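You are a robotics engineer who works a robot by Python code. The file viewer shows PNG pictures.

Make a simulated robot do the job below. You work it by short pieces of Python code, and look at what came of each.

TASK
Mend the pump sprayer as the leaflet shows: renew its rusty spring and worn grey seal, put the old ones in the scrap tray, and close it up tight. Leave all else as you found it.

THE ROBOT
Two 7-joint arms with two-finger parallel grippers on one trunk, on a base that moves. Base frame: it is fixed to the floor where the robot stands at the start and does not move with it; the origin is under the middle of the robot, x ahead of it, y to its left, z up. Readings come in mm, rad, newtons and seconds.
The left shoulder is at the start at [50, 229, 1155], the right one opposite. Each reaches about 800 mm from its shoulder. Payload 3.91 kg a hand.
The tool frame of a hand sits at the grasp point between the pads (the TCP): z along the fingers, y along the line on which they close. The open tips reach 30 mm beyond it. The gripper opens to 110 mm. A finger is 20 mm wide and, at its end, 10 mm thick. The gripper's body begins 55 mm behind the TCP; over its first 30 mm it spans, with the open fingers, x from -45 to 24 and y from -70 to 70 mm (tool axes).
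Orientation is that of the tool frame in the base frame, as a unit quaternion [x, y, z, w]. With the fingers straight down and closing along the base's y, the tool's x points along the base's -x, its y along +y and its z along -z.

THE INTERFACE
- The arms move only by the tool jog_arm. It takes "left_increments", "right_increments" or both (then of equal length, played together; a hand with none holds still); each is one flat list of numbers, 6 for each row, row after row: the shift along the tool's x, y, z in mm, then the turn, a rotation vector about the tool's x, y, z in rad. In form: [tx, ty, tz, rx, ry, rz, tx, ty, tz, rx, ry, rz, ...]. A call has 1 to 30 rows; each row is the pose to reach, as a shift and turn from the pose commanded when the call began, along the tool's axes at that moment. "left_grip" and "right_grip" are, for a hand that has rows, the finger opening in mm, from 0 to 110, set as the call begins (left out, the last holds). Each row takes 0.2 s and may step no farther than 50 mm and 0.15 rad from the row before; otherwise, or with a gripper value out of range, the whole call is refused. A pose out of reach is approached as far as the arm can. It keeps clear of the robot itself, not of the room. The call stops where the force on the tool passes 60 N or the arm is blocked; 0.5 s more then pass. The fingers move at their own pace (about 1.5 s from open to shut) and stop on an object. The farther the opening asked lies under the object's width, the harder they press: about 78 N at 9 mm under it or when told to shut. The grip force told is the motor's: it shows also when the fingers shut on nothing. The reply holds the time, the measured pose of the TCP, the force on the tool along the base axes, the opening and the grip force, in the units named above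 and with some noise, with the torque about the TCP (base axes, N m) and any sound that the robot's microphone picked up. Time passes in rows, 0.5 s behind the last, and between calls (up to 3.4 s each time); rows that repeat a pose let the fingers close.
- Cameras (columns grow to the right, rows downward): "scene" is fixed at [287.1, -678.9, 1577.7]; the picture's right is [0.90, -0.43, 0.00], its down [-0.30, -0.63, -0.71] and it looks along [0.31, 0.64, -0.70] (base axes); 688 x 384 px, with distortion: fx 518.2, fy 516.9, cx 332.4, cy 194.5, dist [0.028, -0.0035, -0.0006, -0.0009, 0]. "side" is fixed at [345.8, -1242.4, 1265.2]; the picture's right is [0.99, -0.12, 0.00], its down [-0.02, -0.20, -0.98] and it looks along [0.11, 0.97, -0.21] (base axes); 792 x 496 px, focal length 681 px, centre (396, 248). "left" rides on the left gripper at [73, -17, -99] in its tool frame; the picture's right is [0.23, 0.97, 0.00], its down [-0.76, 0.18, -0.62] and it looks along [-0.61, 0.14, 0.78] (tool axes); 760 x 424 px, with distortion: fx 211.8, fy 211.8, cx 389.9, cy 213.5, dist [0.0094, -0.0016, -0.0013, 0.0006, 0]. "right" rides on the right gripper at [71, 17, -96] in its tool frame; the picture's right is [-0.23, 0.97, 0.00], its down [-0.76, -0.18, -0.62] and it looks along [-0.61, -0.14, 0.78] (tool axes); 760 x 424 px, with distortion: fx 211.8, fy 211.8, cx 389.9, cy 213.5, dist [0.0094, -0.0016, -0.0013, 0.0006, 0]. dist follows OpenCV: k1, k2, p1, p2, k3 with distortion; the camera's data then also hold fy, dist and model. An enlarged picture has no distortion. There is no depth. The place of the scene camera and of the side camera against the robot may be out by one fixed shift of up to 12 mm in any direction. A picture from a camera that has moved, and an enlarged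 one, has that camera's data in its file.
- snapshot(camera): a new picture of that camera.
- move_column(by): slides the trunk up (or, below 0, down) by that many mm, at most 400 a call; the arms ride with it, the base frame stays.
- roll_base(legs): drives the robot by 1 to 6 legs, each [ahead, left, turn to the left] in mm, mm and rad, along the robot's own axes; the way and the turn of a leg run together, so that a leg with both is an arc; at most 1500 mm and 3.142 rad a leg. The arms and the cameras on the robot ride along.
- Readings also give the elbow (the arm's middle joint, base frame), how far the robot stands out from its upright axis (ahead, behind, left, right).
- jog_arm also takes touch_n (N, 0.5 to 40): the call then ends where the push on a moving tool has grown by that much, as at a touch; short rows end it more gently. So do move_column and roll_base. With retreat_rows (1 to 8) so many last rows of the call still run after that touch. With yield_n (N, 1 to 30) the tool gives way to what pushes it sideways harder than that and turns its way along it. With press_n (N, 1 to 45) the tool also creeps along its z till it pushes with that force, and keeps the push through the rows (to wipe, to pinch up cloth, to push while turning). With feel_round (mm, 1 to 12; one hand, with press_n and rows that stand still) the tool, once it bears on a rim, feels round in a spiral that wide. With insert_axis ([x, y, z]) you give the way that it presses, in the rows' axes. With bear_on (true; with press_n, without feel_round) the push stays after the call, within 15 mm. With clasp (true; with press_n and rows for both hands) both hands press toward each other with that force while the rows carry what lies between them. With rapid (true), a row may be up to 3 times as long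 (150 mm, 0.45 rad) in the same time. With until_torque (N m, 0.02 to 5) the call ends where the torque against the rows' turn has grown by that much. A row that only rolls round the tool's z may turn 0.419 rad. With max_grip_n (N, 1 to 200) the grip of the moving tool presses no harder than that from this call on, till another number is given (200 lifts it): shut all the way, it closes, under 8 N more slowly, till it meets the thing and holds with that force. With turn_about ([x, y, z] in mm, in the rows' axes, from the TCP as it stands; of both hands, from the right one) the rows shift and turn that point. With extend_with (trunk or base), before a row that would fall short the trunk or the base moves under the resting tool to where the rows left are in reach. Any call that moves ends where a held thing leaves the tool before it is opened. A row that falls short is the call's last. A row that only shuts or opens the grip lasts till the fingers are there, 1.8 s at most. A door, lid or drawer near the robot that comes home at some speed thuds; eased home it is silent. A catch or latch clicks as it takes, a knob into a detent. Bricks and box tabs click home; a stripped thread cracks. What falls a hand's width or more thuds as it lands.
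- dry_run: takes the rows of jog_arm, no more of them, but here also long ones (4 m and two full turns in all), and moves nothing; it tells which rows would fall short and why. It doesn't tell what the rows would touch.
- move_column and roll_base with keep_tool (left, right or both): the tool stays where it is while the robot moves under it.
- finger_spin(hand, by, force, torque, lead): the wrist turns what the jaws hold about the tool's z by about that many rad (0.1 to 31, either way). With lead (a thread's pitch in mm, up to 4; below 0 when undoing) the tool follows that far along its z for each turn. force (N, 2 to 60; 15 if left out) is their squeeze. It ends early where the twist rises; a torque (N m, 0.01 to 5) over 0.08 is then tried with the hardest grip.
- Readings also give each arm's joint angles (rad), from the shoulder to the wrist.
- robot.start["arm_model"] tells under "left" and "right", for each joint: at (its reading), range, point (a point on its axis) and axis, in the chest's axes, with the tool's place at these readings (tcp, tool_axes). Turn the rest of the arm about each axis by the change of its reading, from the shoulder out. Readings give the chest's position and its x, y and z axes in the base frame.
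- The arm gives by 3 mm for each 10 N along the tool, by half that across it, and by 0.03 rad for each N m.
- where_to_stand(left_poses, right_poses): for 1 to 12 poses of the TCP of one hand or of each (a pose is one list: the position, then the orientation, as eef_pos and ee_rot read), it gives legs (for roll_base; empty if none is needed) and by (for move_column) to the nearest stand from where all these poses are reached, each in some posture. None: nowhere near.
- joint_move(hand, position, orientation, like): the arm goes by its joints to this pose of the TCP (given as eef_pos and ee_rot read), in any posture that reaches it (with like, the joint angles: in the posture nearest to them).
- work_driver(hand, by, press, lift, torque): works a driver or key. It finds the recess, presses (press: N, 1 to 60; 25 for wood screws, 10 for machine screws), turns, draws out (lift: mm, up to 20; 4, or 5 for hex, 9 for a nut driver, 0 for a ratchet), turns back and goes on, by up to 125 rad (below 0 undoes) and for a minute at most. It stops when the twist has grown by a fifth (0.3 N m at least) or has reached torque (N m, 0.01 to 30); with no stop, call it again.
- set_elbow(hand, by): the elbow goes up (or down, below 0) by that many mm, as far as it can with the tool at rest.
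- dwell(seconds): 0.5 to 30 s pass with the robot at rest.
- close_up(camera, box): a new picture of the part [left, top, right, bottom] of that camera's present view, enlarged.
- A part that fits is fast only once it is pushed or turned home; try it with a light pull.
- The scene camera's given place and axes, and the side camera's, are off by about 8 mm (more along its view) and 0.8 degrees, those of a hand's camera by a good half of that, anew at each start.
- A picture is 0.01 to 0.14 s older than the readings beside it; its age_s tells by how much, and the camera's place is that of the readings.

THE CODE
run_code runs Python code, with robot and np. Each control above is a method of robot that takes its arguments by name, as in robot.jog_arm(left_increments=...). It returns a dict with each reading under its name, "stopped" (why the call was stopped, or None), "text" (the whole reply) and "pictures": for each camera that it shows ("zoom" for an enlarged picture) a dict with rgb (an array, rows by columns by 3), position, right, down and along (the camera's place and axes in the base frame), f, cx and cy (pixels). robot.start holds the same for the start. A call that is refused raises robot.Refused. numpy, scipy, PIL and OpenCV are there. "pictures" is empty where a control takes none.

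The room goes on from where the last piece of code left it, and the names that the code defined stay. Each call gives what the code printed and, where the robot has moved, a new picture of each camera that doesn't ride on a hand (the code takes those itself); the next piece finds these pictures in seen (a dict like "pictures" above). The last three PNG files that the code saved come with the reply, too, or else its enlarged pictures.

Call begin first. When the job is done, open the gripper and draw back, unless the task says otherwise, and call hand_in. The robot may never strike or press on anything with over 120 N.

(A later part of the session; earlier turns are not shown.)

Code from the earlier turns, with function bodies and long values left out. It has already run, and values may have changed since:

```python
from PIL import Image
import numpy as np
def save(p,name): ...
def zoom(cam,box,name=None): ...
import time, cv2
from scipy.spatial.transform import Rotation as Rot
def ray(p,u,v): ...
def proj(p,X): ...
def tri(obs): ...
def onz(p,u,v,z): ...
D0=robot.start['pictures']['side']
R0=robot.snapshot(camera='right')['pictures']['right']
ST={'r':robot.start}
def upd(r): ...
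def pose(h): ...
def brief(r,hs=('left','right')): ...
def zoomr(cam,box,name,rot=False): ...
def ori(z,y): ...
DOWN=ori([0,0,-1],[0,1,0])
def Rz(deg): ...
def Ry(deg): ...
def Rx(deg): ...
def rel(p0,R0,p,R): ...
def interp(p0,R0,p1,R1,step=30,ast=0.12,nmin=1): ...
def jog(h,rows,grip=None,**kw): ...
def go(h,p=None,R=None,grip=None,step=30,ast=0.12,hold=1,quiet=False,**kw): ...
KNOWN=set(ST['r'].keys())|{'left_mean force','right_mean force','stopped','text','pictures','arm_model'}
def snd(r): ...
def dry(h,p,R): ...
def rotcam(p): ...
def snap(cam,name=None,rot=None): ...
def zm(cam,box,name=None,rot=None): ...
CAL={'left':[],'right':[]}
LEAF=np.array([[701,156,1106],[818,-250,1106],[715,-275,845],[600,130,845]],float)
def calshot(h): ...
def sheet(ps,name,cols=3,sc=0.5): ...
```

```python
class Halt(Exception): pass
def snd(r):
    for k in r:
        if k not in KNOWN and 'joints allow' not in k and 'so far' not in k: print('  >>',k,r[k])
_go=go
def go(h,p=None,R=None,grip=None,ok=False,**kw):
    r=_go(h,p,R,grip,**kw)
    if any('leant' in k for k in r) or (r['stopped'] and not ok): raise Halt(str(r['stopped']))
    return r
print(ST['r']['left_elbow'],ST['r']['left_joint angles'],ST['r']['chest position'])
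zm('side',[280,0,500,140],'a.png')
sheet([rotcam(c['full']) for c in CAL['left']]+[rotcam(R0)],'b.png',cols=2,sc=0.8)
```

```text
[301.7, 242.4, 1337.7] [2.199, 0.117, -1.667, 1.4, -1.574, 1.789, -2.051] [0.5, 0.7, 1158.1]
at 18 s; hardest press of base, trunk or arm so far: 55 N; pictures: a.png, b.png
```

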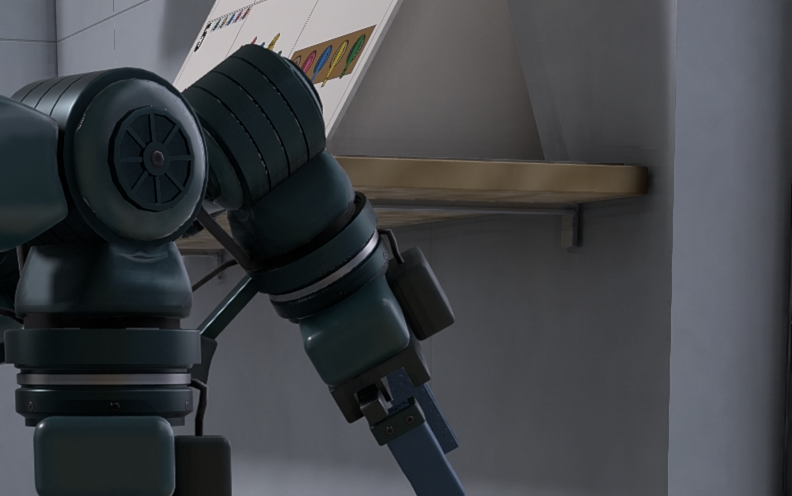

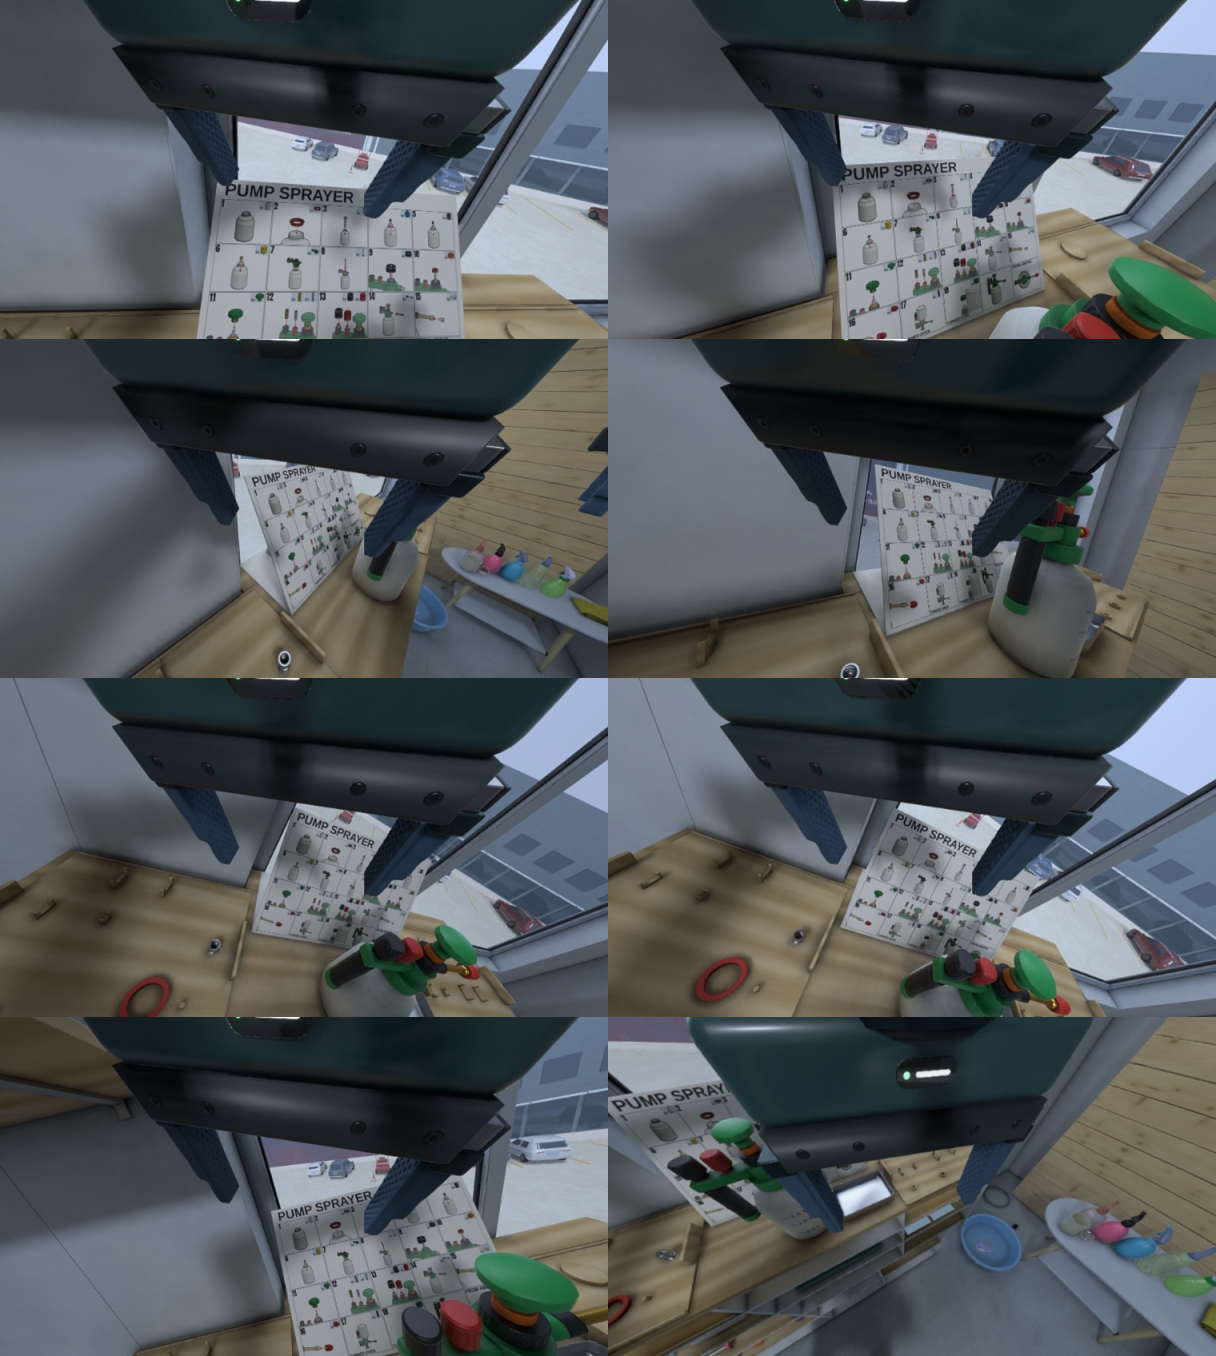

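```python
Zs=zm('side',[280,0,500,140])
Lc=rotcam(CAL['left'][6]['full'])
print('bracket',tri([(Zs,570,240),(Lc,155,120)]))
a=zm('left',[0,0,200,130],'a.png')
for (u,v) in [(648,167),(648,195),(335,160),(335,195),(190,250)]:
    o,d=ray(Zs,u,v); print((u,v),[(o+d*(y-o[1])/d[1]).round(0) for y in (150,200,250,400)])
print(D0['rgb'].shape)
Image.fromarray(np.asarray(D0['rgb']).astype('uint8')[0:140,280:500]).resize((880,560),Image.BICUBIC).save('b.png')
```

```text
bracket (array([ 621.1,  301.8, 1348.1]), [3.0, 3.0])
(648, 167) [array([ 639.,  150., 1378.]), array([ 650.,  200., 1382.]), array([ 660.,  250., 1386.]), array([ 692.,  400., 1398.])]
(648, 195) [array([ 639.,  150., 1362.]), array([ 650.,  200., 1366.]), array([ 661.,  250., 1369.]), array([ 692.,  400., 1380.])]
(335, 160) [array([ 462.,  150., 1380.]), array([ 466.,  200., 1384.]), array([ 470.,  250., 1388.]), array([ 483.,  400., 1400.])]
(335, 195) [array([ 462.,  150., 1361.]), array([ 466.,  200., 1364.]), array([ 470.,  250., 1368.]), array([ 483.,  400., 1378.])]
(190, 250) [array([ 381.,  150., 1331.]), array([ 382.,  200., 1333.]), array([ 383.,  250., 1335.]), array([ 387.,  400., 1343.])]
(496, 792, 3)
at 18 s; hardest press of base, trunk or arm so far: 55 N; pictures: a.png, b.png
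```

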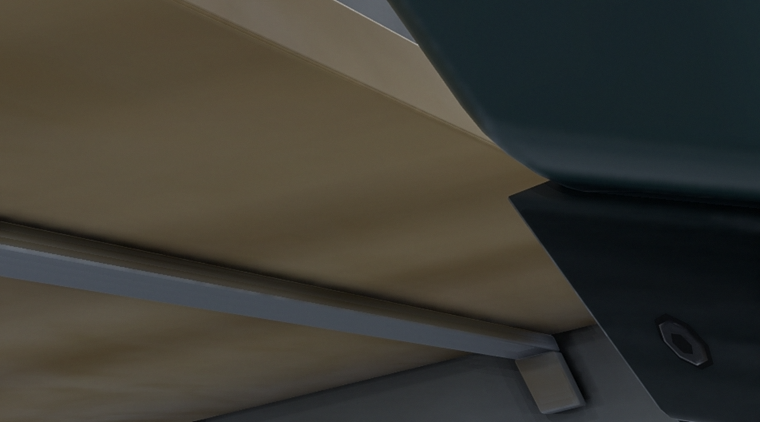

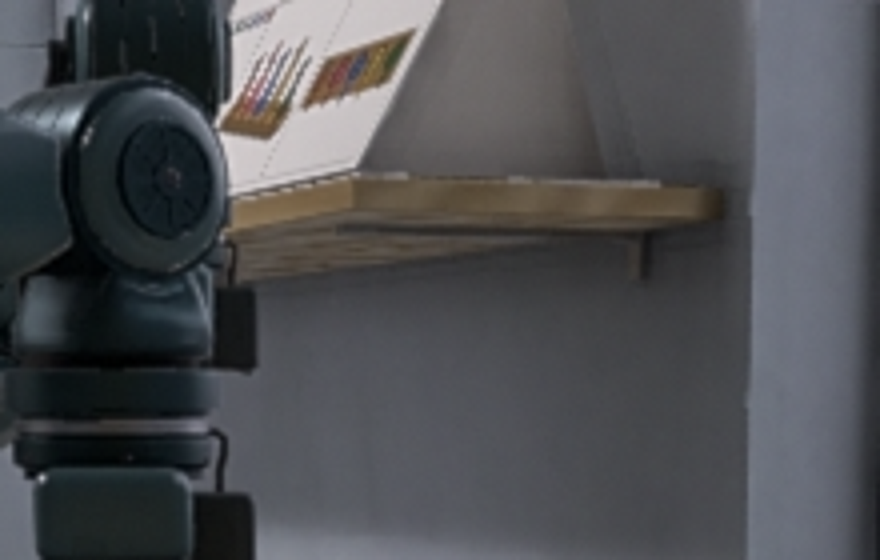

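```python
from scipy.optimize import least_squares
NOMC={'left':None,'right':None}
def camrel(p):
    t,R=p['tcp']; M=np.column_stack([p['right'],p['down'],p['along']])
    if p.get('rot'): M=M@np.diag([-1,-1,1])
    return R.inv().apply(np.asarray(p['position'])-t), R.inv().as_matrix()@M
for c in CAL['left'][:3]:
    a,b=camrel(c); a2,b2=camrel(c['full']); print(a.round(1),b.round(4).tolist(),a2.round(1), c['f'],c['cx'],c['cy'])
# rectified template matching
e1=LEAF[1]-LEAF[0]; e1/=np.linalg.norm(e1); e2=LEAF[3]-LEAF[0]; e2-=e1*(e2@e1); e2/=np.linalg.norm(e2)
def rect(p,s=2.0,W=470,H=340,O=None):
    O=LEAF[0]-20*e1-20*e2
    uu,vv=np.meshgrid(np.arange(int(W*s))/s,np.arange(int(H*s))/s)
    X=O+uu[...,None]*e1+vv[...,None]*e2
    uv=proj(p,X.reshape(-1,3)).reshape(X.shape[:2]+(2,)).astype('float32')
    return cv2.remap(np.asarray(p['rgb']).astype('uint8'),uv[...,0],uv[...,1],cv2.INTER_CUBIC),uv
RC=[rect(c) for c in CAL['left']]
Image.fromarray(np.vstack([np.hstack([cv2.resize(RC[i][0],None,fx=.5,fy=.5) for i in row]) for row in([0,1,2],[3,4,6])])).save('a.png')
```

```text
[ 73.7 -18.6 -98.5] [[0.2265, -0.7615, -0.6073], [0.974, 0.1771, 0.1413], [-0.0, -0.6235, 0.7819]] [ 73.7 -18.6 -98.5] 452.1 456.3 450.5
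[  73.6  -17.1 -100.8] [[0.2257, -0.7616, -0.6073], [0.9742, 0.175, 0.1425], [-0.0023, -0.6238, 0.7816]] [  73.6  -17.1 -100.8] 402.8 433.6 391.6
[  72.2  -17.2 -100.7] [[0.2298, -0.7597, -0.6084], [0.9732, 0.1779, 0.1456], [-0.0025, -0.6255, 0.7802]] [  72.2  -17.2 -100.7] 491.5 382.5 281.0
at 18 s; hardest press of base, trunk or arm so far: 55 N; pictures: a.png
```

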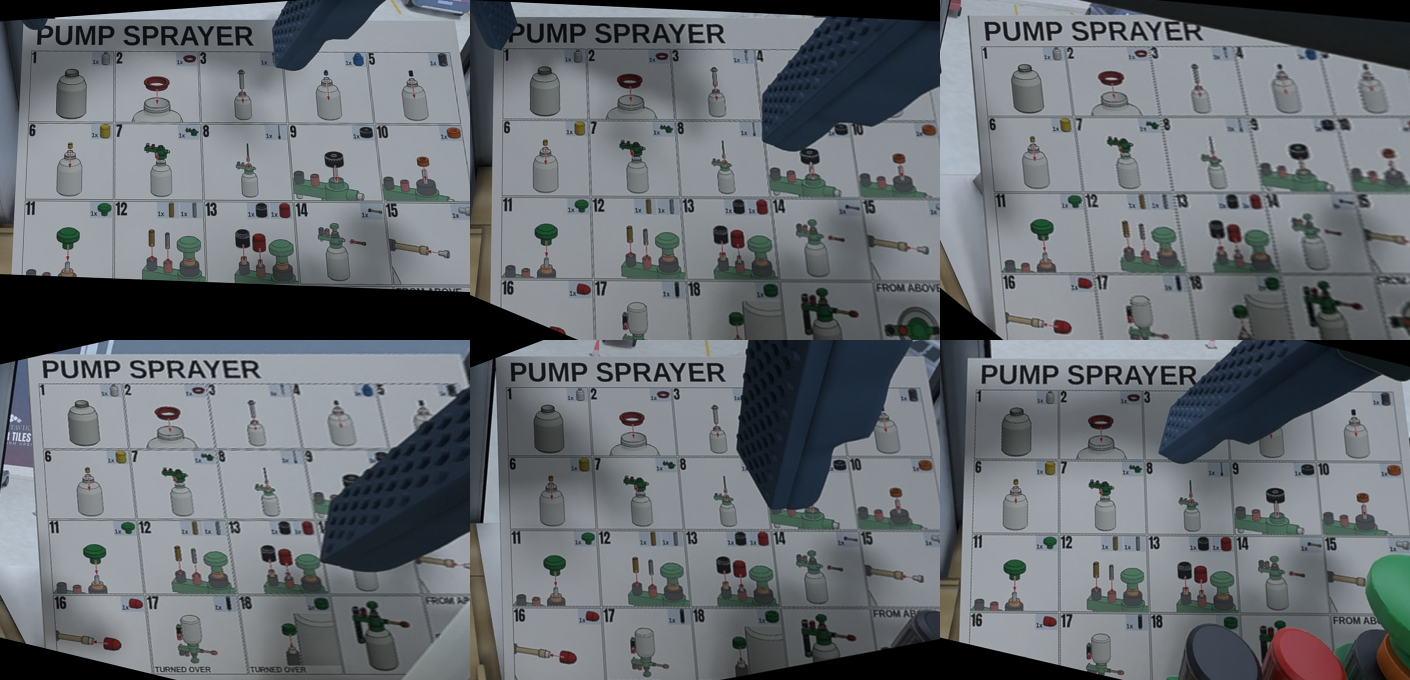

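```python
print(robot.snapshot(camera='left').keys())
def gray(a):
    g=cv2.cvtColor(a,cv2.COLOR_RGB2GRAY).astype('float32'); b=cv2.GaussianBlur(g,(0,0),12)+2
    return np.clip(g/b*128,0,255).astype('uint8')
sift=cv2.SIFT_create(4000)
def track(ref,img,pts):
    g0,g1=gray(ref),gray(img)
    k0,d0=sift.detectAndCompute(g0,None);k1,d1=sift.detectAndCompute(g1,None)
    m=[a for a,b in cv2.BFMatcher().knnMatch(d0,d1,k=2) if a.distance<0.8*b.distance and np.hypot(*(np.array(k0[a.queryIdx].pt)-k1[a.trainIdx].pt))<120]
    H,inl=cv2.findHomography(np.float32([k0[a.queryIdx].pt for a in m]),np.float32([k1[a.trainIdx].pt for a in m]),cv2.RANSAC,2.0)
    w=cv2.warpPerspective(g1,H,g0.shape[::-1],flags=cv2.WARP_INVERSE_MAP|cv2.INTER_CUBIC)
    g0b=cv2.GaussianBlur(g0,(0,0),1.2); w=cv2.GaussianBlur(w,(0,0),1.0)
    q,st,err=cv2.calcOpticalFlowPyrLK(g0b,w,pts.astype('float32'),None,winSize=(25,25),maxLevel=0)
    good=[]
    for i,(a,b) in enumerate(zip(pts,q)):
        A=cv2.getRectSubPix(g0b,(25,25),tuple(map(float,a))).astype(float);B=cv2.getRectSubPix(w,(25,25),tuple(map(float,b))).astype(float) if 0<b[0]<w.shape[1] and 0<b[1]<w.shape[0] else A*0
        c=np.corrcoef(A.ravel(),B.ravel())[0,1] if B.std()>1 else 0
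        good.append(st[i,0]==1 and c>0.88 and np.hypot(*(a-b))<2)
    return cv2.perspectiveTransform(q[None],H)[0],np.array(good),int(inl.sum())
REF=RC[6][0]
mask=np.zeros(REF.shape[:2],'uint8');mask[45:660,75:920]=255; mask[:260,430:]=0; mask[520:,500:]=0; mask[420:,820:]=0
PTS=cv2.goodFeaturesToTrack(gray(REF),200,0.05,14,mask=mask,blockSize=9)[:,0]
def getobs(p):
    img,uv=rect(p)
    q,g,n=track(REF,img,PTS)
    o=np.array([cv2.getRectSubPix(uv[...,0],(1,1),tuple(map(float,x)))[0,0] if gg else 0 for x,gg in zip(q,g)]),np.array([cv2.getRectSubPix(uv[...,1],(1,1),tuple(map(float,x)))[0,0] if gg else 0 for x,gg in zip(q,g)])
    return np.column_stack(o),g
for c in CAL['left']:
    c['obs']=getobs(c); print(c['obs'][1].sum(),end=' ')
def corr(p,x):
    q=dict(p); M=np.column_stack([p['right'],p['down'],p['along']])
    F=np.diag([-1,-1,1.]) if p.get('rot') else np.eye(3)
    M0=M@F
    q['position']=np.asarray(p['position'])+M0@x[:3]
    M1=M0@Rot.from_rotvec(x[3:6]).as_matrix()@F
    q['right'],q['down'],q['along']=M1.T
    return q
def fitcal(hs):
    # leaflet points: homography of ref-rectified coords on a plane
    n=len(hs)
    def pts3(y):
        a=PTS/2.0; den=1+y[9]*a[:,0]*1e-3+y[10]*a[:,1]*1e-3
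        return (LEAF[0]-20*e1-20*e2+y[:3])+(a[:,:1]*(e1+y[3:6])+a[:,1:]*(e2+y[6:9]))/den[:,None]
    def res(x):
        X=pts3(x[6*n:]); out=[]
        for k,h in enumerate(hs):
            for c in CAL[h]:
                uv,g=c['obs']; out.append(((proj(corr(c,x[6*k:6*k+6]),X[g])-uv[g])/c['f']*400).ravel())
            out.append(x[6*k:6*k+3]/4*3); out.append(x[6*k+3:6*k+6]/0.008*3)
        return np.concatenate(out)
    s=least_squares(res,np.zeros(6*n+11),loss='soft_l1',x_scale='jac')
    print('rms',np.sqrt(np.mean(s.fun**2)))
    X=pts3(s.x[6*n:])
    for k,h in enumerate(hs):
        print(h,s.x[6*k:6*k+6].round(4))
        for c in CAL[h]:
            uv,g=c['obs']; e=(proj(corr(c,s.x[6*k:6*k+6]),X[g])-uv[g])/c['f']*400; print('   ',e.mean(0).round(2),e.std(0).round(2))
    return s,X
s,XL=fitcal(['left'])
```

```text
dict_keys(['stopped', 'text', 'taken', 'pictures'])
168 189 191 160 185 197 200 rms 0.3786474492520152
left [-5.0266e+00 -2.6739e+00  8.3312e+00  7.8000e-03  1.3200e-02 -6.2000e-03]
    [0.14 0.32] [0.22 0.23]
    [-0.44 -0.2 ] [0.15 0.2 ]
    [ 0.34 -0.04] [0.21 0.15]
    [-0.02  0.03] [0.22 0.14]
    [-0.5  0. ] [0.12 0.15]
    [ 0.46 -0.02] [0.13 0.36]
    [ 0.04 -0.07] [0.07 0.22]
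at 18 s; hardest press of base, trunk or arm so far: 55 N; pictures: none, as the robot has not moved
```

```python
def settle(t=0.5): return upd(robot.dwell(seconds=t))
def go(h,p=None,R=None,grip=None,ok=False,fix=True,**kw):
    p0,R0=pose(h)
    p=p0 if p is None else np.asarray(p,float); R=R0 if R is None else R
    q=kw.pop('quiet',False)
    def chk(r):
        snd(r)
        if any('leant' in k for k in r) or (r['stopped'] and not ok):
            brief(r,[h]); raise Halt(str(r['stopped']))
    r=_go(h,p,R,grip,quiet=True,**kw); chk(r)
    if not r['stopped']:
        settle()
        pe,Re=pose(h)
        if fix and (np.linalg.norm(pe-p)>0.8 or (Re.inv()*R).magnitude()>0.006) and np.linalg.norm(pe-p)<12:
            r=_go(h,p,R,None,quiet=True,**{k:v for k,v in kw.items() if k in('touch_n',)}); chk(r); settle()
    pe,Re=pose(h); s=ST['r']
    if not q: print(h,'at',pe.round(1),'err',(pe-p).round(1),'ang',round(float((Re.inv()*R).magnitude()),3),'F',s.get(h+'_mean force',s[h+'_force']),'gap',s[h+'_finger_gap'],'gf',s[h+'_gripper_force'],'elb',np.round(s[h+'_elbow']),'STOP '+str(r['stopped']) if r['stopped'] else '')
    return r
settle()
go('left',[390,10,1215],Rx(10)*Ry(-20)*DOWN)
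r=upd(robot.move_column(by=-80)); snd(r); brief(r); settle()
p=snap('left'); 
def draw(p,Xs,col=(255,0,0),img=None,r=2,line=False):
    img=np.ascontiguousarray(np.asarray(p['rgb']).astype('uint8')) if img is None else img
    uv=proj(p,Xs)
    if line: cv2.polylines(img,[np.int32(np.clip(uv,-1e4,1e4)*16)],False,col,1,cv2.LINE_AA,4)
    else:
        for u,v in uv: cv2.circle(img,(int(u*16),int(v*16)),r*16,col,1,cv2.LINE_AA,4)
    return img
z=zm('left',[230,160,530,300]); t,R=pose('left')
tips=t+R.apply([[sx*10,sy*55,30] for sx in(-1,1) for sy in(-1,1)])
img=draw(z,tips); img=draw(corr(z,s.x[:6]),tips,(0,255,0),img); Image.fromarray(img).save('a.png')
```

```text
left at [ 390.6    8.6 1215.5] err [ 0.6 -1.4  0.5] ang 0.003 F [0.44, -0.03, -0.21] gap 110.2 gf 0.1 elb [ 285.  277. 1355.] 
left pos [ 390.2    8.4 1136. ] q [0.015 0.981 0.087 0.173] F [-0.4, 0.3, 0.4] T [0.0, -0.03, 0.02] gap 110.2 gf 0.1
right pos [ 336.3 -342.9 1068.6] q [0.001 1.    0.    0.001] F [0.9, 0.2, 0.7] T [-0.02, -0.04, 0.01] gap 109.7 gf 0.0
at 24 s; hardest press of base, trunk or arm so far: 55 N; pictures: scene, side, a.png
```

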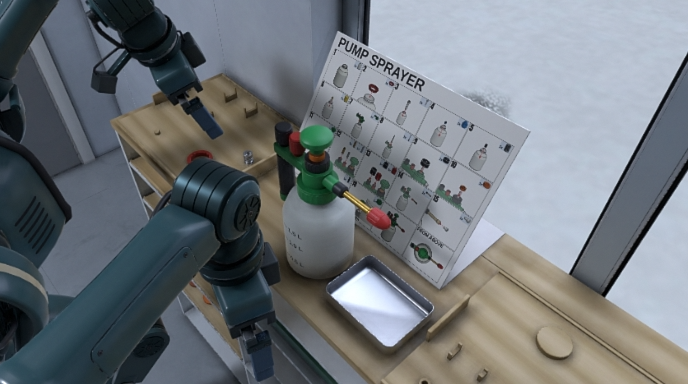

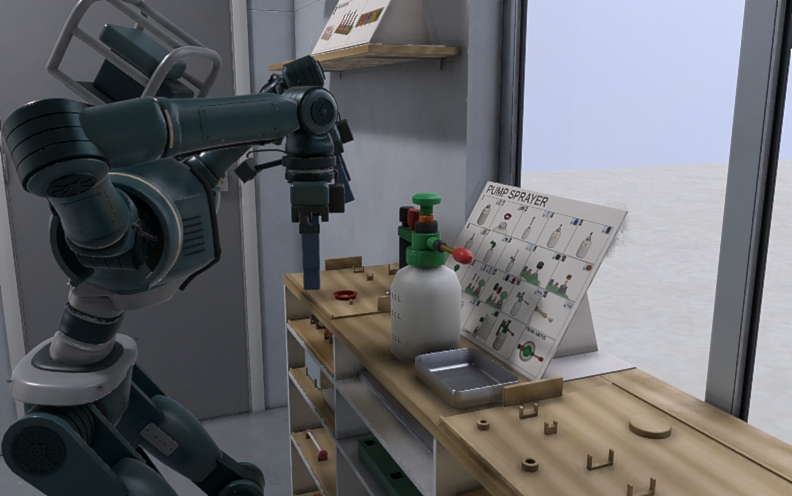

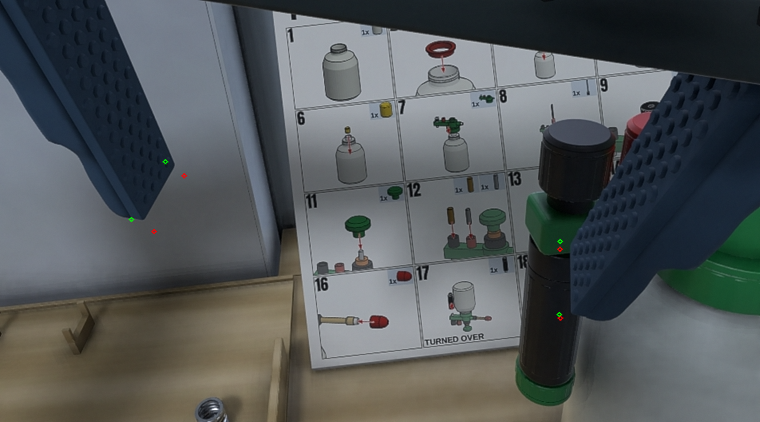

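```python
def calshot(h):
    settle()
    p=snap(h,rot=False)
    uv=proj(p,LEAF+[[0,0,0],[10,-40,0],[0,-40,0],[0,0,0]])
    x0,y0=np.maximum(uv.min(0),0); x1,y1=np.minimum(uv.max(0),[759,423])
    z=zm(h,[x0,y0,x1,y1],rot=False)
    z['full']=p
    try:
        z['obs']=getobs(z); print('obs',z['obs'][1].sum())
        if z['obs'][1].sum()>25: CAL[h].append(z)
    except Exception as e: print('fail',e)
    return z
calshot('left')
def Tz(d): return Rot.from_euler('z',d,degrees=True)
shots=[]
for p,R in [([400,40,1110],Ry(-50)*DOWN*Tz(-45)),([400,40,1100],Ry(-65)*DOWN*Tz(-90)),([400,40,1100],Ry(-80)*DOWN*Tz(-135)),([400,40,1100],Ry(-85)*DOWN*Tz(-180))]:
    t=dry('left',p,R)
    if 'every row' not in t: print(p,t); break
    go('left',p,R); shots.append(calshot('left'))
sheet([x['full'] for x in shots],'a.png',cols=2,sc=0.7)
```

```text
obs 94
left at [ 401.2   38.6 1110.6] err [ 1.2 -1.4  0.6] ang 0.007 F [-0.55, -0.02, 0.46] gap 110.2 gf 0.1 elb [ 258.  332. 1278.] 
obs 120
left at [ 401.2   41.1 1099.9] err [ 1.2  1.1 -0.1] ang 0.005 F [0.16, 0.18, -0.11] gap 110.2 gf 0.1 elb [ 281.  326. 1264.] 
obs 126
left at [ 400.8   41.7 1099.2] err [ 0.8  1.7 -0.8] ang 0.006 F [-0.14, 0.08, 0.26] gap 110.2 gf 0.2 elb [ 282.  301. 1273.] 
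obs 151
left at [ 401.2   41.2 1100.5] err [1.2 1.2 0.5] ang 0.006 F [0.43, -0.17, 0.17] gap 110.2 gf 0.2 elb [ 260.  269. 1302.] 
obs 175
at 41 s; hardest press of base, trunk or arm so far: 55 N; pictures: scene, side, a.png
```

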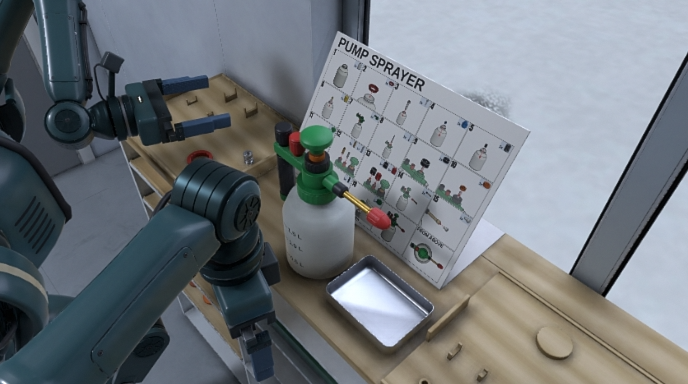

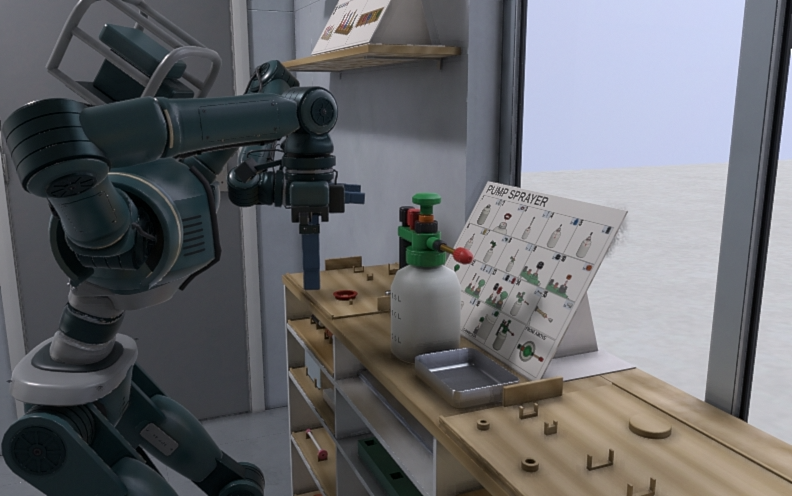

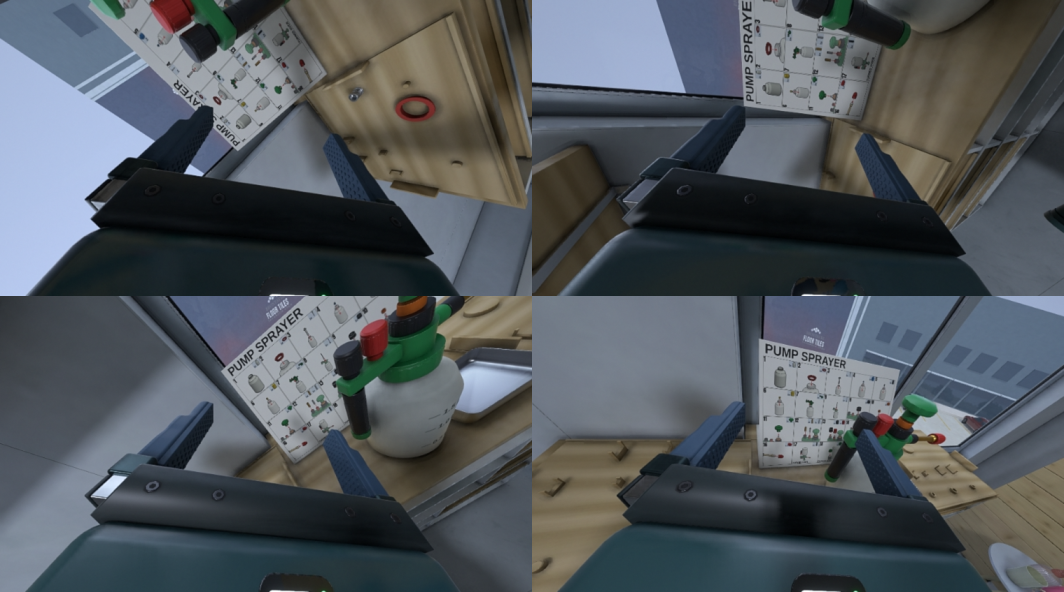

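```python
s,XL=fitcal(['left'])
img=draw(z,tips); img=draw(corr(z,s.x[:6]),tips,(0,255,0),img); Image.fromarray(img).save('a.png')
RS=[([400,-330,1150],Rz(15)*Ry(-20)*DOWN),([430,-300,1170],Rz(40)*Ry(-35)*DOWN),([440,-300,1170],Rz(20)*Ry(-60)*DOWN*Tz(45)),([440,-300,1170],Rz(20)*Ry(-75)*DOWN*Tz(90)),([440,-300,1170],Rz(20)*Ry(-85)*DOWN*Tz(135)),([440,-300,1170],Rz(25)*Ry(-85)*DOWN*Tz(180))]
for p,R in RS[:2]: print(dry('right',p,R))
```

```text
rms 0.6395636492044022
left [-2.6271e+00 -2.5733e+00  6.7987e+00  4.3000e-03  9.6000e-03 -0.0000e+00]
    [-0.37  0.48] [0.63 0.23]
    [-0.74 -0.64] [0.23 0.2 ]
    [ 0.14 -1.02] [0.16 0.09]
    [-0.06  0.66] [0.19 0.34]
    [-0.53  0.25] [0.16 0.12]
    [0.36 0.17] [0.12 0.23]
    [0.82 0.24] [0.11 0.23]
    [0.27 0.93] [0.11 0.07]
    [ 0.18 -1.69] [0.31 0.37]
    [ 0.34 -0.24] [0.38 0.27]
    [-0.04  0.31] [0.41 0.36]
    [-0.31 -0.1 ] [0.44 0.27]
every row is in reach
right hand would fall short: row 4 (row 4: joint 1, 7 at its end (1 is at the shoulder); short by 15.0 mm and 0.105 rad; another posture of the arm reaches the last pose; with extend_with the robot looks for a place from which the rows are in reach)
at 41 s; hardest press of base, trunk or arm so far: 55 N; pictures: scene, side, a.png
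```

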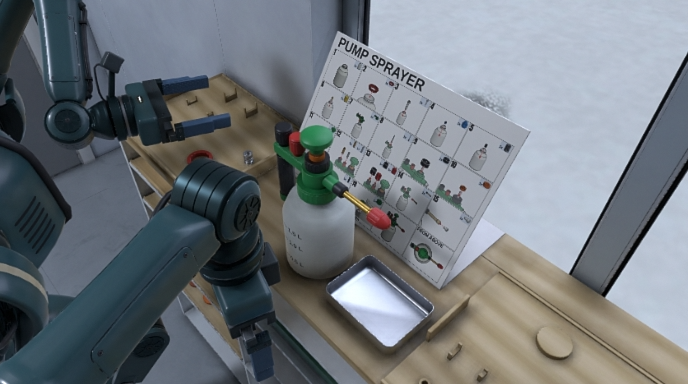

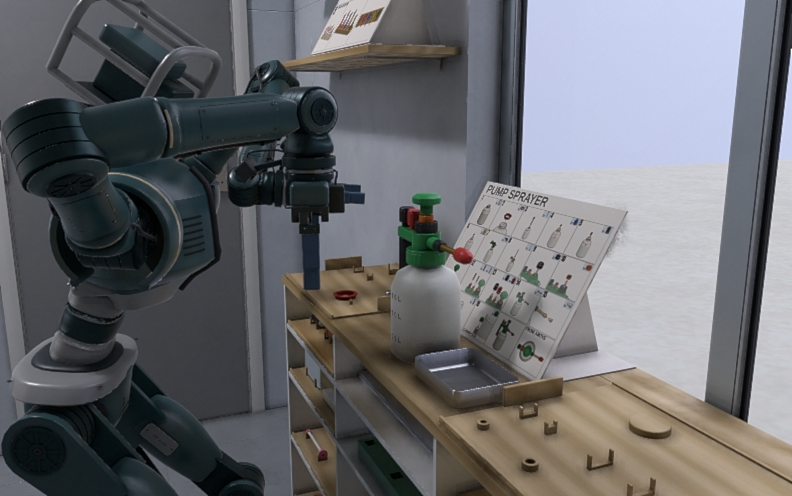

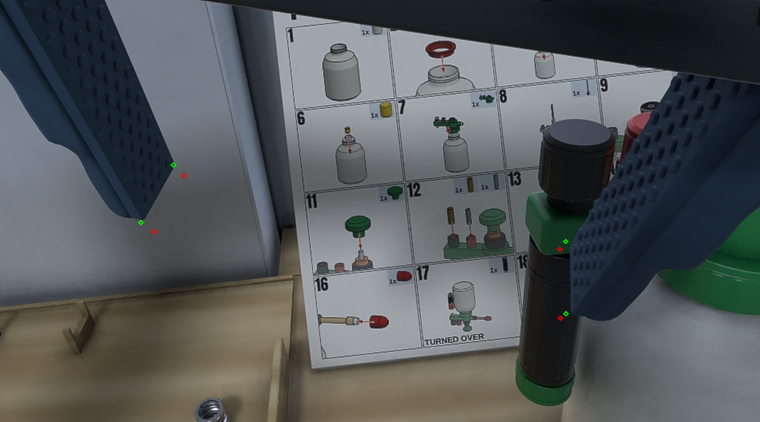

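```python
RS=[([400,-330,1150],Rz(10)*Ry(-20)*DOWN),([440,-330,1170],Rz(10)*Ry(-45)*DOWN*Tz(20)),([440,-320,1170],Rz(20)*Ry(-60)*DOWN*Tz(55)),([440,-320,1170],Rz(25)*Ry(-75)*DOWN*Tz(100)),([440,-320,1170],Rz(20)*Ry(-85)*DOWN*Tz(140)),([440,-320,1170],Rz(25)*Ry(-85)*DOWN*Tz(180)),([600,-400,1150],Rz(55)*Ry(-85)*DOWN*Tz(180))]
shots=[]
for p,R in RS:
    t=dry('right',p,R)
    if 'every row' not in t: print(p,t); break
    go('right',p,R); shots.append(calshot('right'))
sheet([x['full'] for x in shots],'a.png',cols=2,sc=0.7)
```

```text
right at [ 398.8 -327.3 1149.9] err [-1.2  2.7 -0.1] ang 0.007 F [-0.24, 0.47, -0.41] gap 109.7 gf 0.0 elb [  90. -486. 1247.] 
obs 69
right at [ 442.  -330.1 1169.5] err [ 2.  -0.1 -0.5] ang 0.011 F [-0.32, -0.3, 0.02] gap 109.7 gf 0.0 elb [  70. -508. 1214.] 
obs 92
right at [ 440.9 -319.9 1169.1] err [ 0.9  0.1 -0.9] ang 0.005 F [0.53, -0.32, 0.01] gap 109.7 gf 0.0 elb [  61. -533. 1134.] 
obs 44
right at [ 439.5 -319.2 1168.4] err [-0.5  0.8 -1.6] ang 0.007 F [0.37, -0.21, 0.04] gap 109.7 gf 0.1 elb [  72. -537. 1046.] 
obs 51
right at [ 439.9 -320.6 1171.1] err [-0.1 -0.6  1.1] ang 0.007 F [-0.38, -0.12, 0.22] gap 109.7 gf 0.1 elb [  71. -531. 1009.] 
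obs 124
right at [ 438.1 -321.4 1170.1] err [-1.9 -1.4  0.1] ang 0.008 F [-0.12, 0.03, 0.35] gap 109.7 gf 0.1 elb [  80. -525.  986.] 
obs 131
right at [ 600.3 -399.7 1149.1] err [ 0.3  0.3 -0.9] ang 0.009 F [-0.27, -0.45, 0.23] gap 109.7 gf 0.0 elb [ 246. -464. 1015.] 
obs 181
at 67 s; hardest press of base, trunk or arm so far: 55 N; pictures: scene, side, a.png
```

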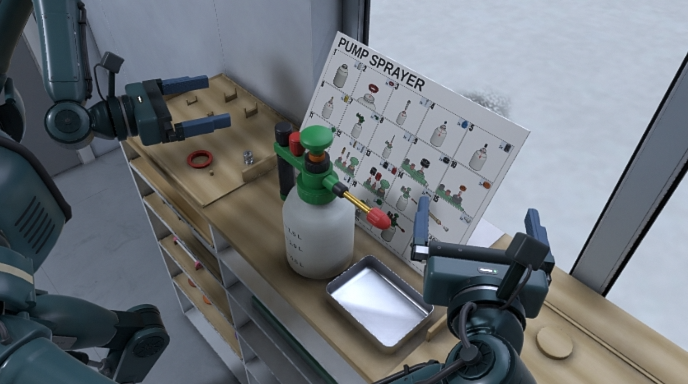

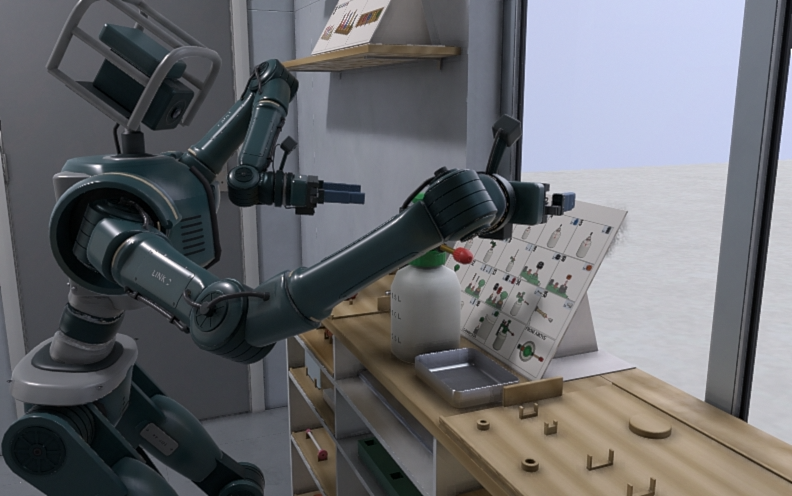

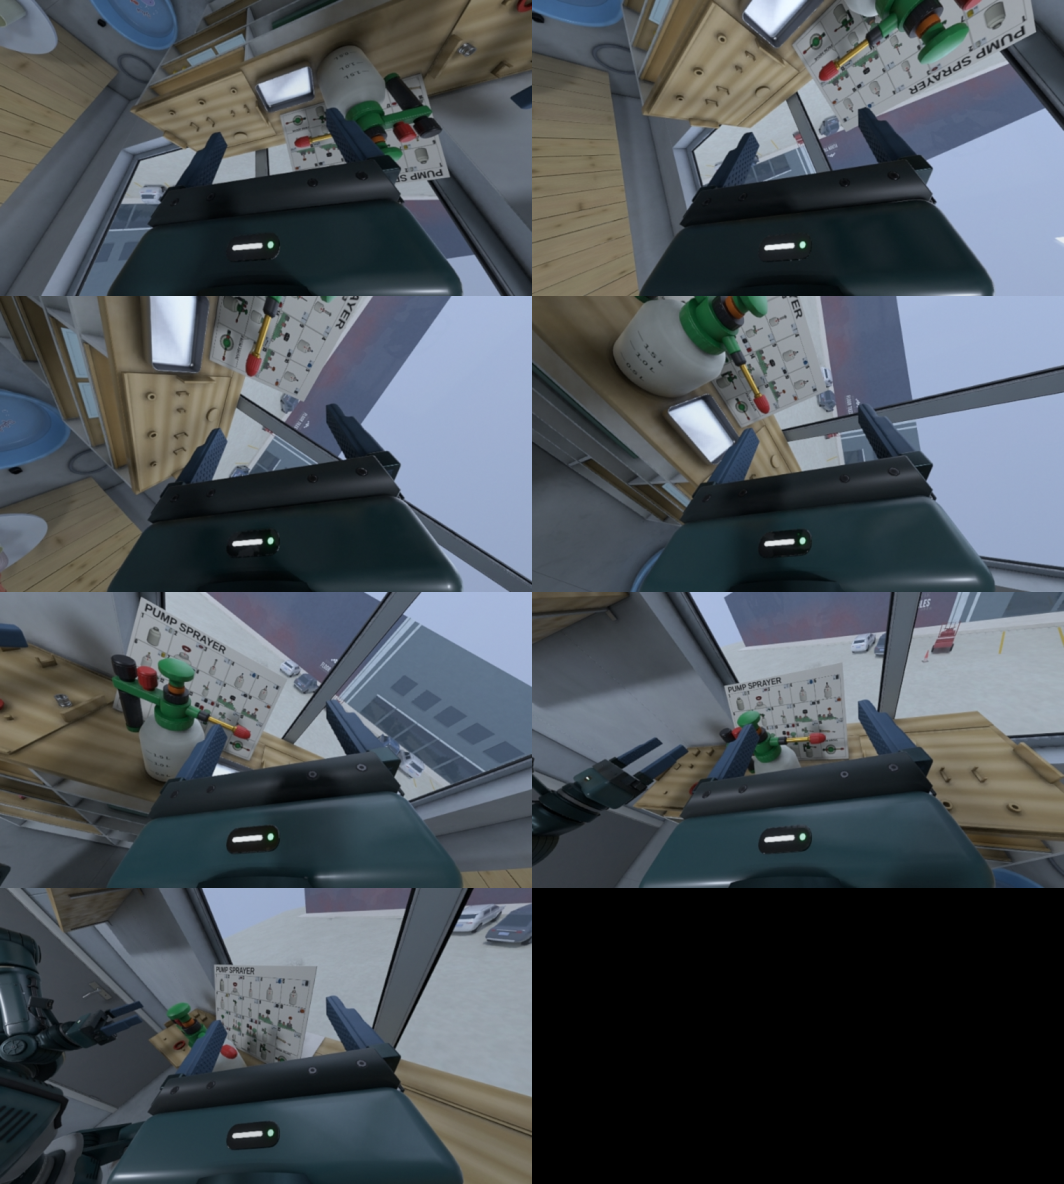

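```python
s,XL=fitcal(['left','right'])
CX={'left':s.x[:6].copy(),'right':s.x[6:12].copy()}
TZ={}
for h,box in(('left',[270,130,490,240]),('right',[290,130,510,240])):
    z=zm(h,box,rot=False); t,R=pose(h); g=ST['r'][h+'_finger_gap']/2
    tips=t+R.apply([[sx*10,sy*g,30] for sy in(-1,1) for sx in(-1,1)])
    TZ[h]=z
    img=draw(z,tips); img=draw(corr(z,CX[h]),tips,(0,255,0),img); Image.fromarray(img).save(h+'.png')
    print(proj(corr(z,CX[h]),tips).round(1),z['f'])
```

```text
rms 0.6552655010471718
left [-2.2387e+00 -1.6258e+00  6.4961e+00  6.3000e-03  9.1000e-03 -2.2000e-03]
    [-0.42  0.67] [0.65 0.16]
    [-0.79 -0.61] [0.28 0.31]
    [ 0.03 -0.93] [0.19 0.18]
    [-0.13  0.53] [0.17 0.24]
    [-0.62  0.18] [0.25 0.17]
    [0.23 0.14] [0.14 0.21]
    [1.09 0.26] [0.12 0.22]
    [0.09 0.76] [0.17 0.14]
    [ 0.35 -1.78] [0.34 0.4 ]
    [ 0.53 -0.18] [0.36 0.21]
    [0.02 0.29] [0.36 0.25]
    [-0.15 -0.22] [0.32 0.27]
right [ 1.53080e+00  1.36970e+00 -1.47233e+01  4.00000e-04 -6.20000e-03
 -1.20000e-03]
    [ 0.11 -0.29] [0.17 0.43]
    [ 0.2  -0.19] [0.22 0.43]
    [-0.13  0.36] [0.26 0.39]
    [0.   0.11] [0.22 0.26]
    [-0.24  0.25] [0.25 0.26]
    [-1.19  0.26] [0.14 0.26]
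    [ 0.7  -0.36] [0.21 0.31]
[[126.1 192.3]
 [126.   94.2]
 [656.3 298.7]
 [700.1 220.5]] 733.1
[[130.9 284.1]
 [ 94.4 214.1]
 [598.8 192.2]
 [596.8 107.1]] 733.4
at 67 s; hardest press of base, trunk or arm so far: 55 N; pictures: left.png, right.png
```

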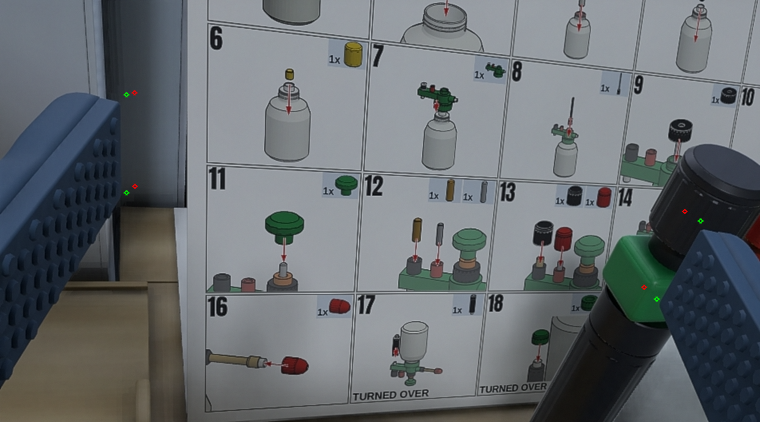

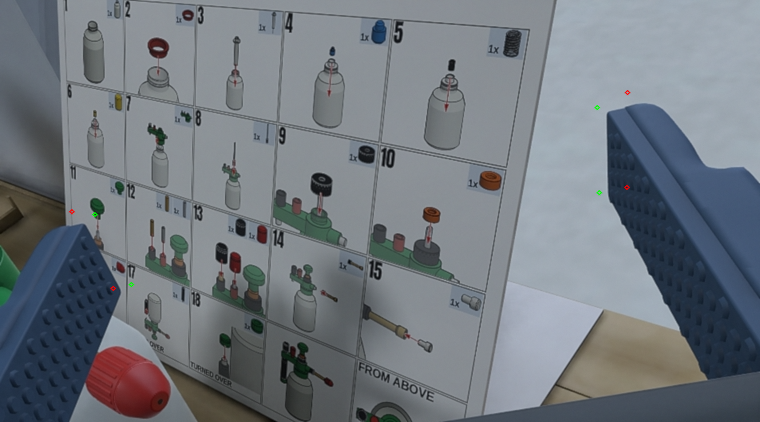

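```python
go('right',[560,-480,1150],Rz(25)*Ry(-60)*DOWN*Tz(150))
FIX={}
for cam,box in(('scene',[295,25,535,295]),('side',[440,175,635,380])):
    z=zm(cam,box); o=getobs(z); FIX[cam]=[(z,o)]; print(cam,o[1].sum())
    def res(x):
        uv,g=o
        return np.concatenate([((proj(corr(z,x),XL[g])-uv[g])/z['f']*600).ravel(),x[:3]/12*2,x[3:]/0.014*2])
    ss=least_squares(res,np.zeros(6),loss='soft_l1',x_scale='jac'); CX[cam]=ss.x; print(ss.x.round(4),np.sqrt(np.mean(ss.fun**2)))
_snap,_zm=snap,zm
def csnap(cam,name=None,rot=None):
    p=_snap(cam,name,rot); q=corr(p,CX[cam]); q['raw']=p; return q
def czm(cam,box,name=None,rot=None):
    p=_zm(cam,box,name,rot); q=corr(p,CX[cam]); q['raw']=p; return q
A=czm('side',[340,185,510,280],'a.png'); B=czm('side',[340,255,540,380],'b.png'); C=czm('scene',[250,110,410,290],'c.png')
```

```text
right at [ 561.3 -480.1 1148.7] err [ 1.3 -0.1 -1.3] ang 0.001 F [0.49, 0.09, -0.33] gap 109.7 gf 0.1 elb [ 183. -510. 1055.] 
scene 171
[ 7.5640e-01  1.8538e+00 -1.1308e+00  9.0000e-04  3.4000e-03  5.3000e-03] 0.09588405473415114
side 145
[ 3.5830e+00  8.2540e-01 -2.1673e+00 -8.0000e-04 -3.5000e-03 -9.0000e-04] 0.07423320874960014
at 70 s; hardest press of base, trunk or arm so far: 55 N; pictures: scene, side, a.png, b.png, c.png
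```

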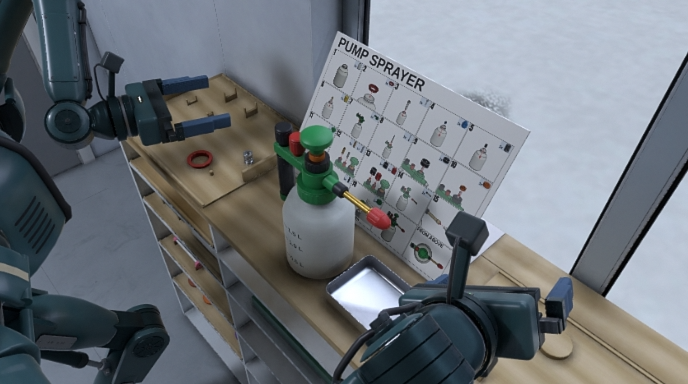

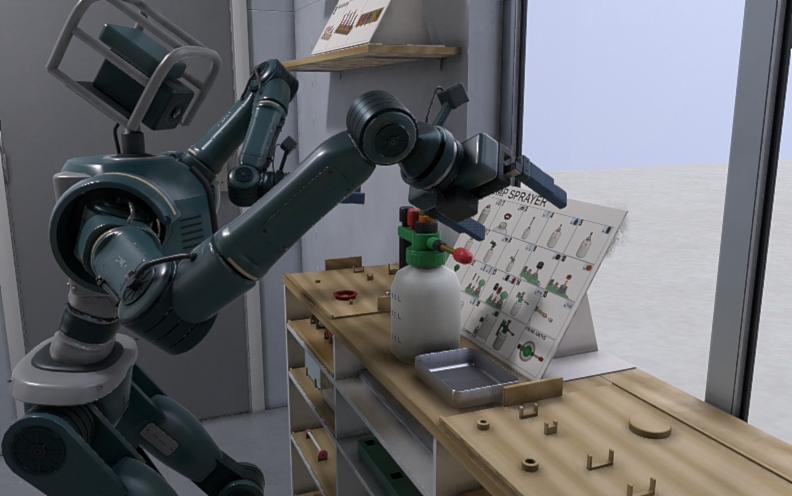

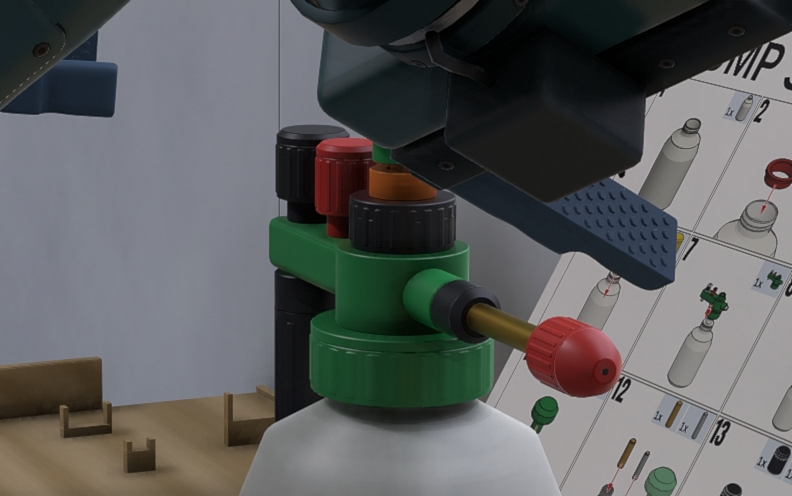

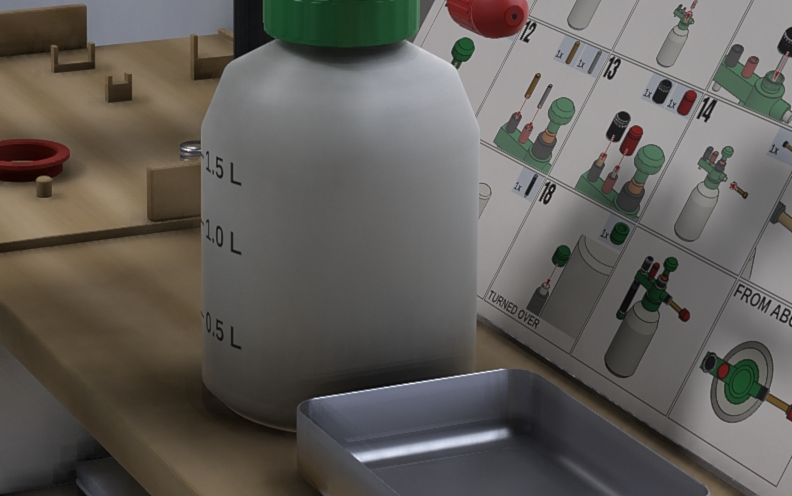

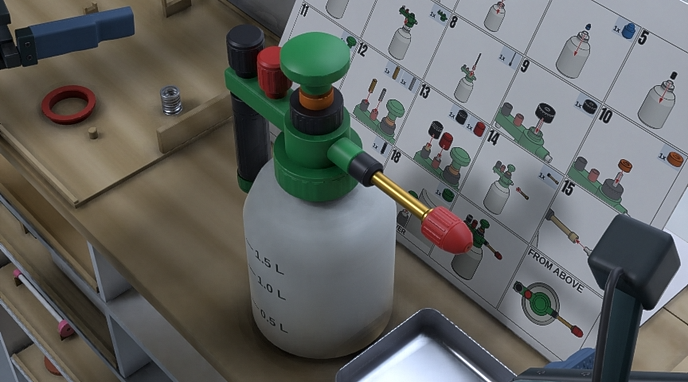

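```python
def cylfit(obs,x0,axis=(0,0,1)):
    # obs: (pic,u,v,radius index); silhouettes of vertical cylinders on one axis
    ax=np.array(axis,float); nr=max(o[3] for o in obs)+1
    def res(x):
        out=[]
        for p,u,v,k in obs:
            o,d=ray(p,u,v); n=np.cross(d,ax); n/=np.linalg.norm(n)
            out.append(abs((np.array([x[0],x[1],1000])-o)@n)-x[2+k])
        return out
    s=least_squares(res,list(x0[:2])+[20]*nr); return s.x.round(1),np.round(s.fun,1)
print(cylfit([(B,202,200,0),(B,479,200,0),(B,202,350,0),(B,476,340,0),(C,244,225,0),(C,397,235,0),(A,310,360,1),(A,495,360,1),(C,275,165,1),(C,359,162,1),(A,336,290,2),(A,469,265,2),(C,284,135,2),(A,349,220,3),(A,456,220,3),(C,290,110,3),(C,344,110,3),(C,280,55,4),(C,351,55,4)],[523,-135]))
def hgt(p,u,v,xy,r=0):
    o,d=ray(p,u,v); dh=np.hypot(*d[:2]); t=((np.asarray(xy)-o[:2])@d[:2]/dh-r)/dh
    return round(float((o+d*t)[2]),1)
ax=np.array([523.5,-136])
for n,p,u,v,r in[('ring bottom',A,402,408,33),('ring top',A,402,343,33),('body top',A,385,262,24),('gland top',A,402,203,19),('orange top',A,402,172,12),('shoulder',B,202,128,0),('shoulder2',B,235,58,0),('bottom',B,202,385,0),('bottom2',B,290,430,48)]:
    print(n,hgt(p,u,v,ax,r))
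print('nozzle tip',tri([(A,605,372),(C,468,243)]),'blackcap',tri([(A,312,131),(C,245,35)]),'red',tri([(A,348,143),(C,274,57)]))
print('seal',tri([(B,17,150),(C,68,102)]),'spring top',tri([(B,193,146),(C,170,91)]),'peg',tri([(B,44,178),(C,93,130)]))
```

```text
(array([ 525.9, -134.3,   60.1,   32.5,   24.1,   19.3,   24.3]), array([-0.4, -0. , -0.3, -0.1, -0.3,  1.1,  0.9,  1.2, -0.1, -2. , -0.1,
       -0.3,  0.3,  0.2, -0.3, -0.1,  0.2, -0.2,  0.2]))
ring bottom 1003.1
ring top 1026.5
body top 1053.7
gland top 1074.0
orange top 1083.9
shoulder 959.6
shoulder2 990.4
bottom 842.9
bottom2 840.6
nozzle tip (array([ 569.4, -276. , 1039.4]), [0.6, 0.6]) blackcap (array([ 502.4,  -59.6, 1085.7]), [0.1, 0.1]) red (array([ 511.4,  -93.5, 1086.1]), [0.1, 0.1])
seal (array([398.9, 200.7, 859.8]), [0.9, 0.9]) spring top (array([493.1, 158.6, 871. ]), [1.4, 1.4]) peg (array([410.7, 151.8, 857.3]), [0.1, 0.1])
at 70 s; hardest press of base, trunk or arm so far: 55 N; pictures: none, as the robot has not moved
```

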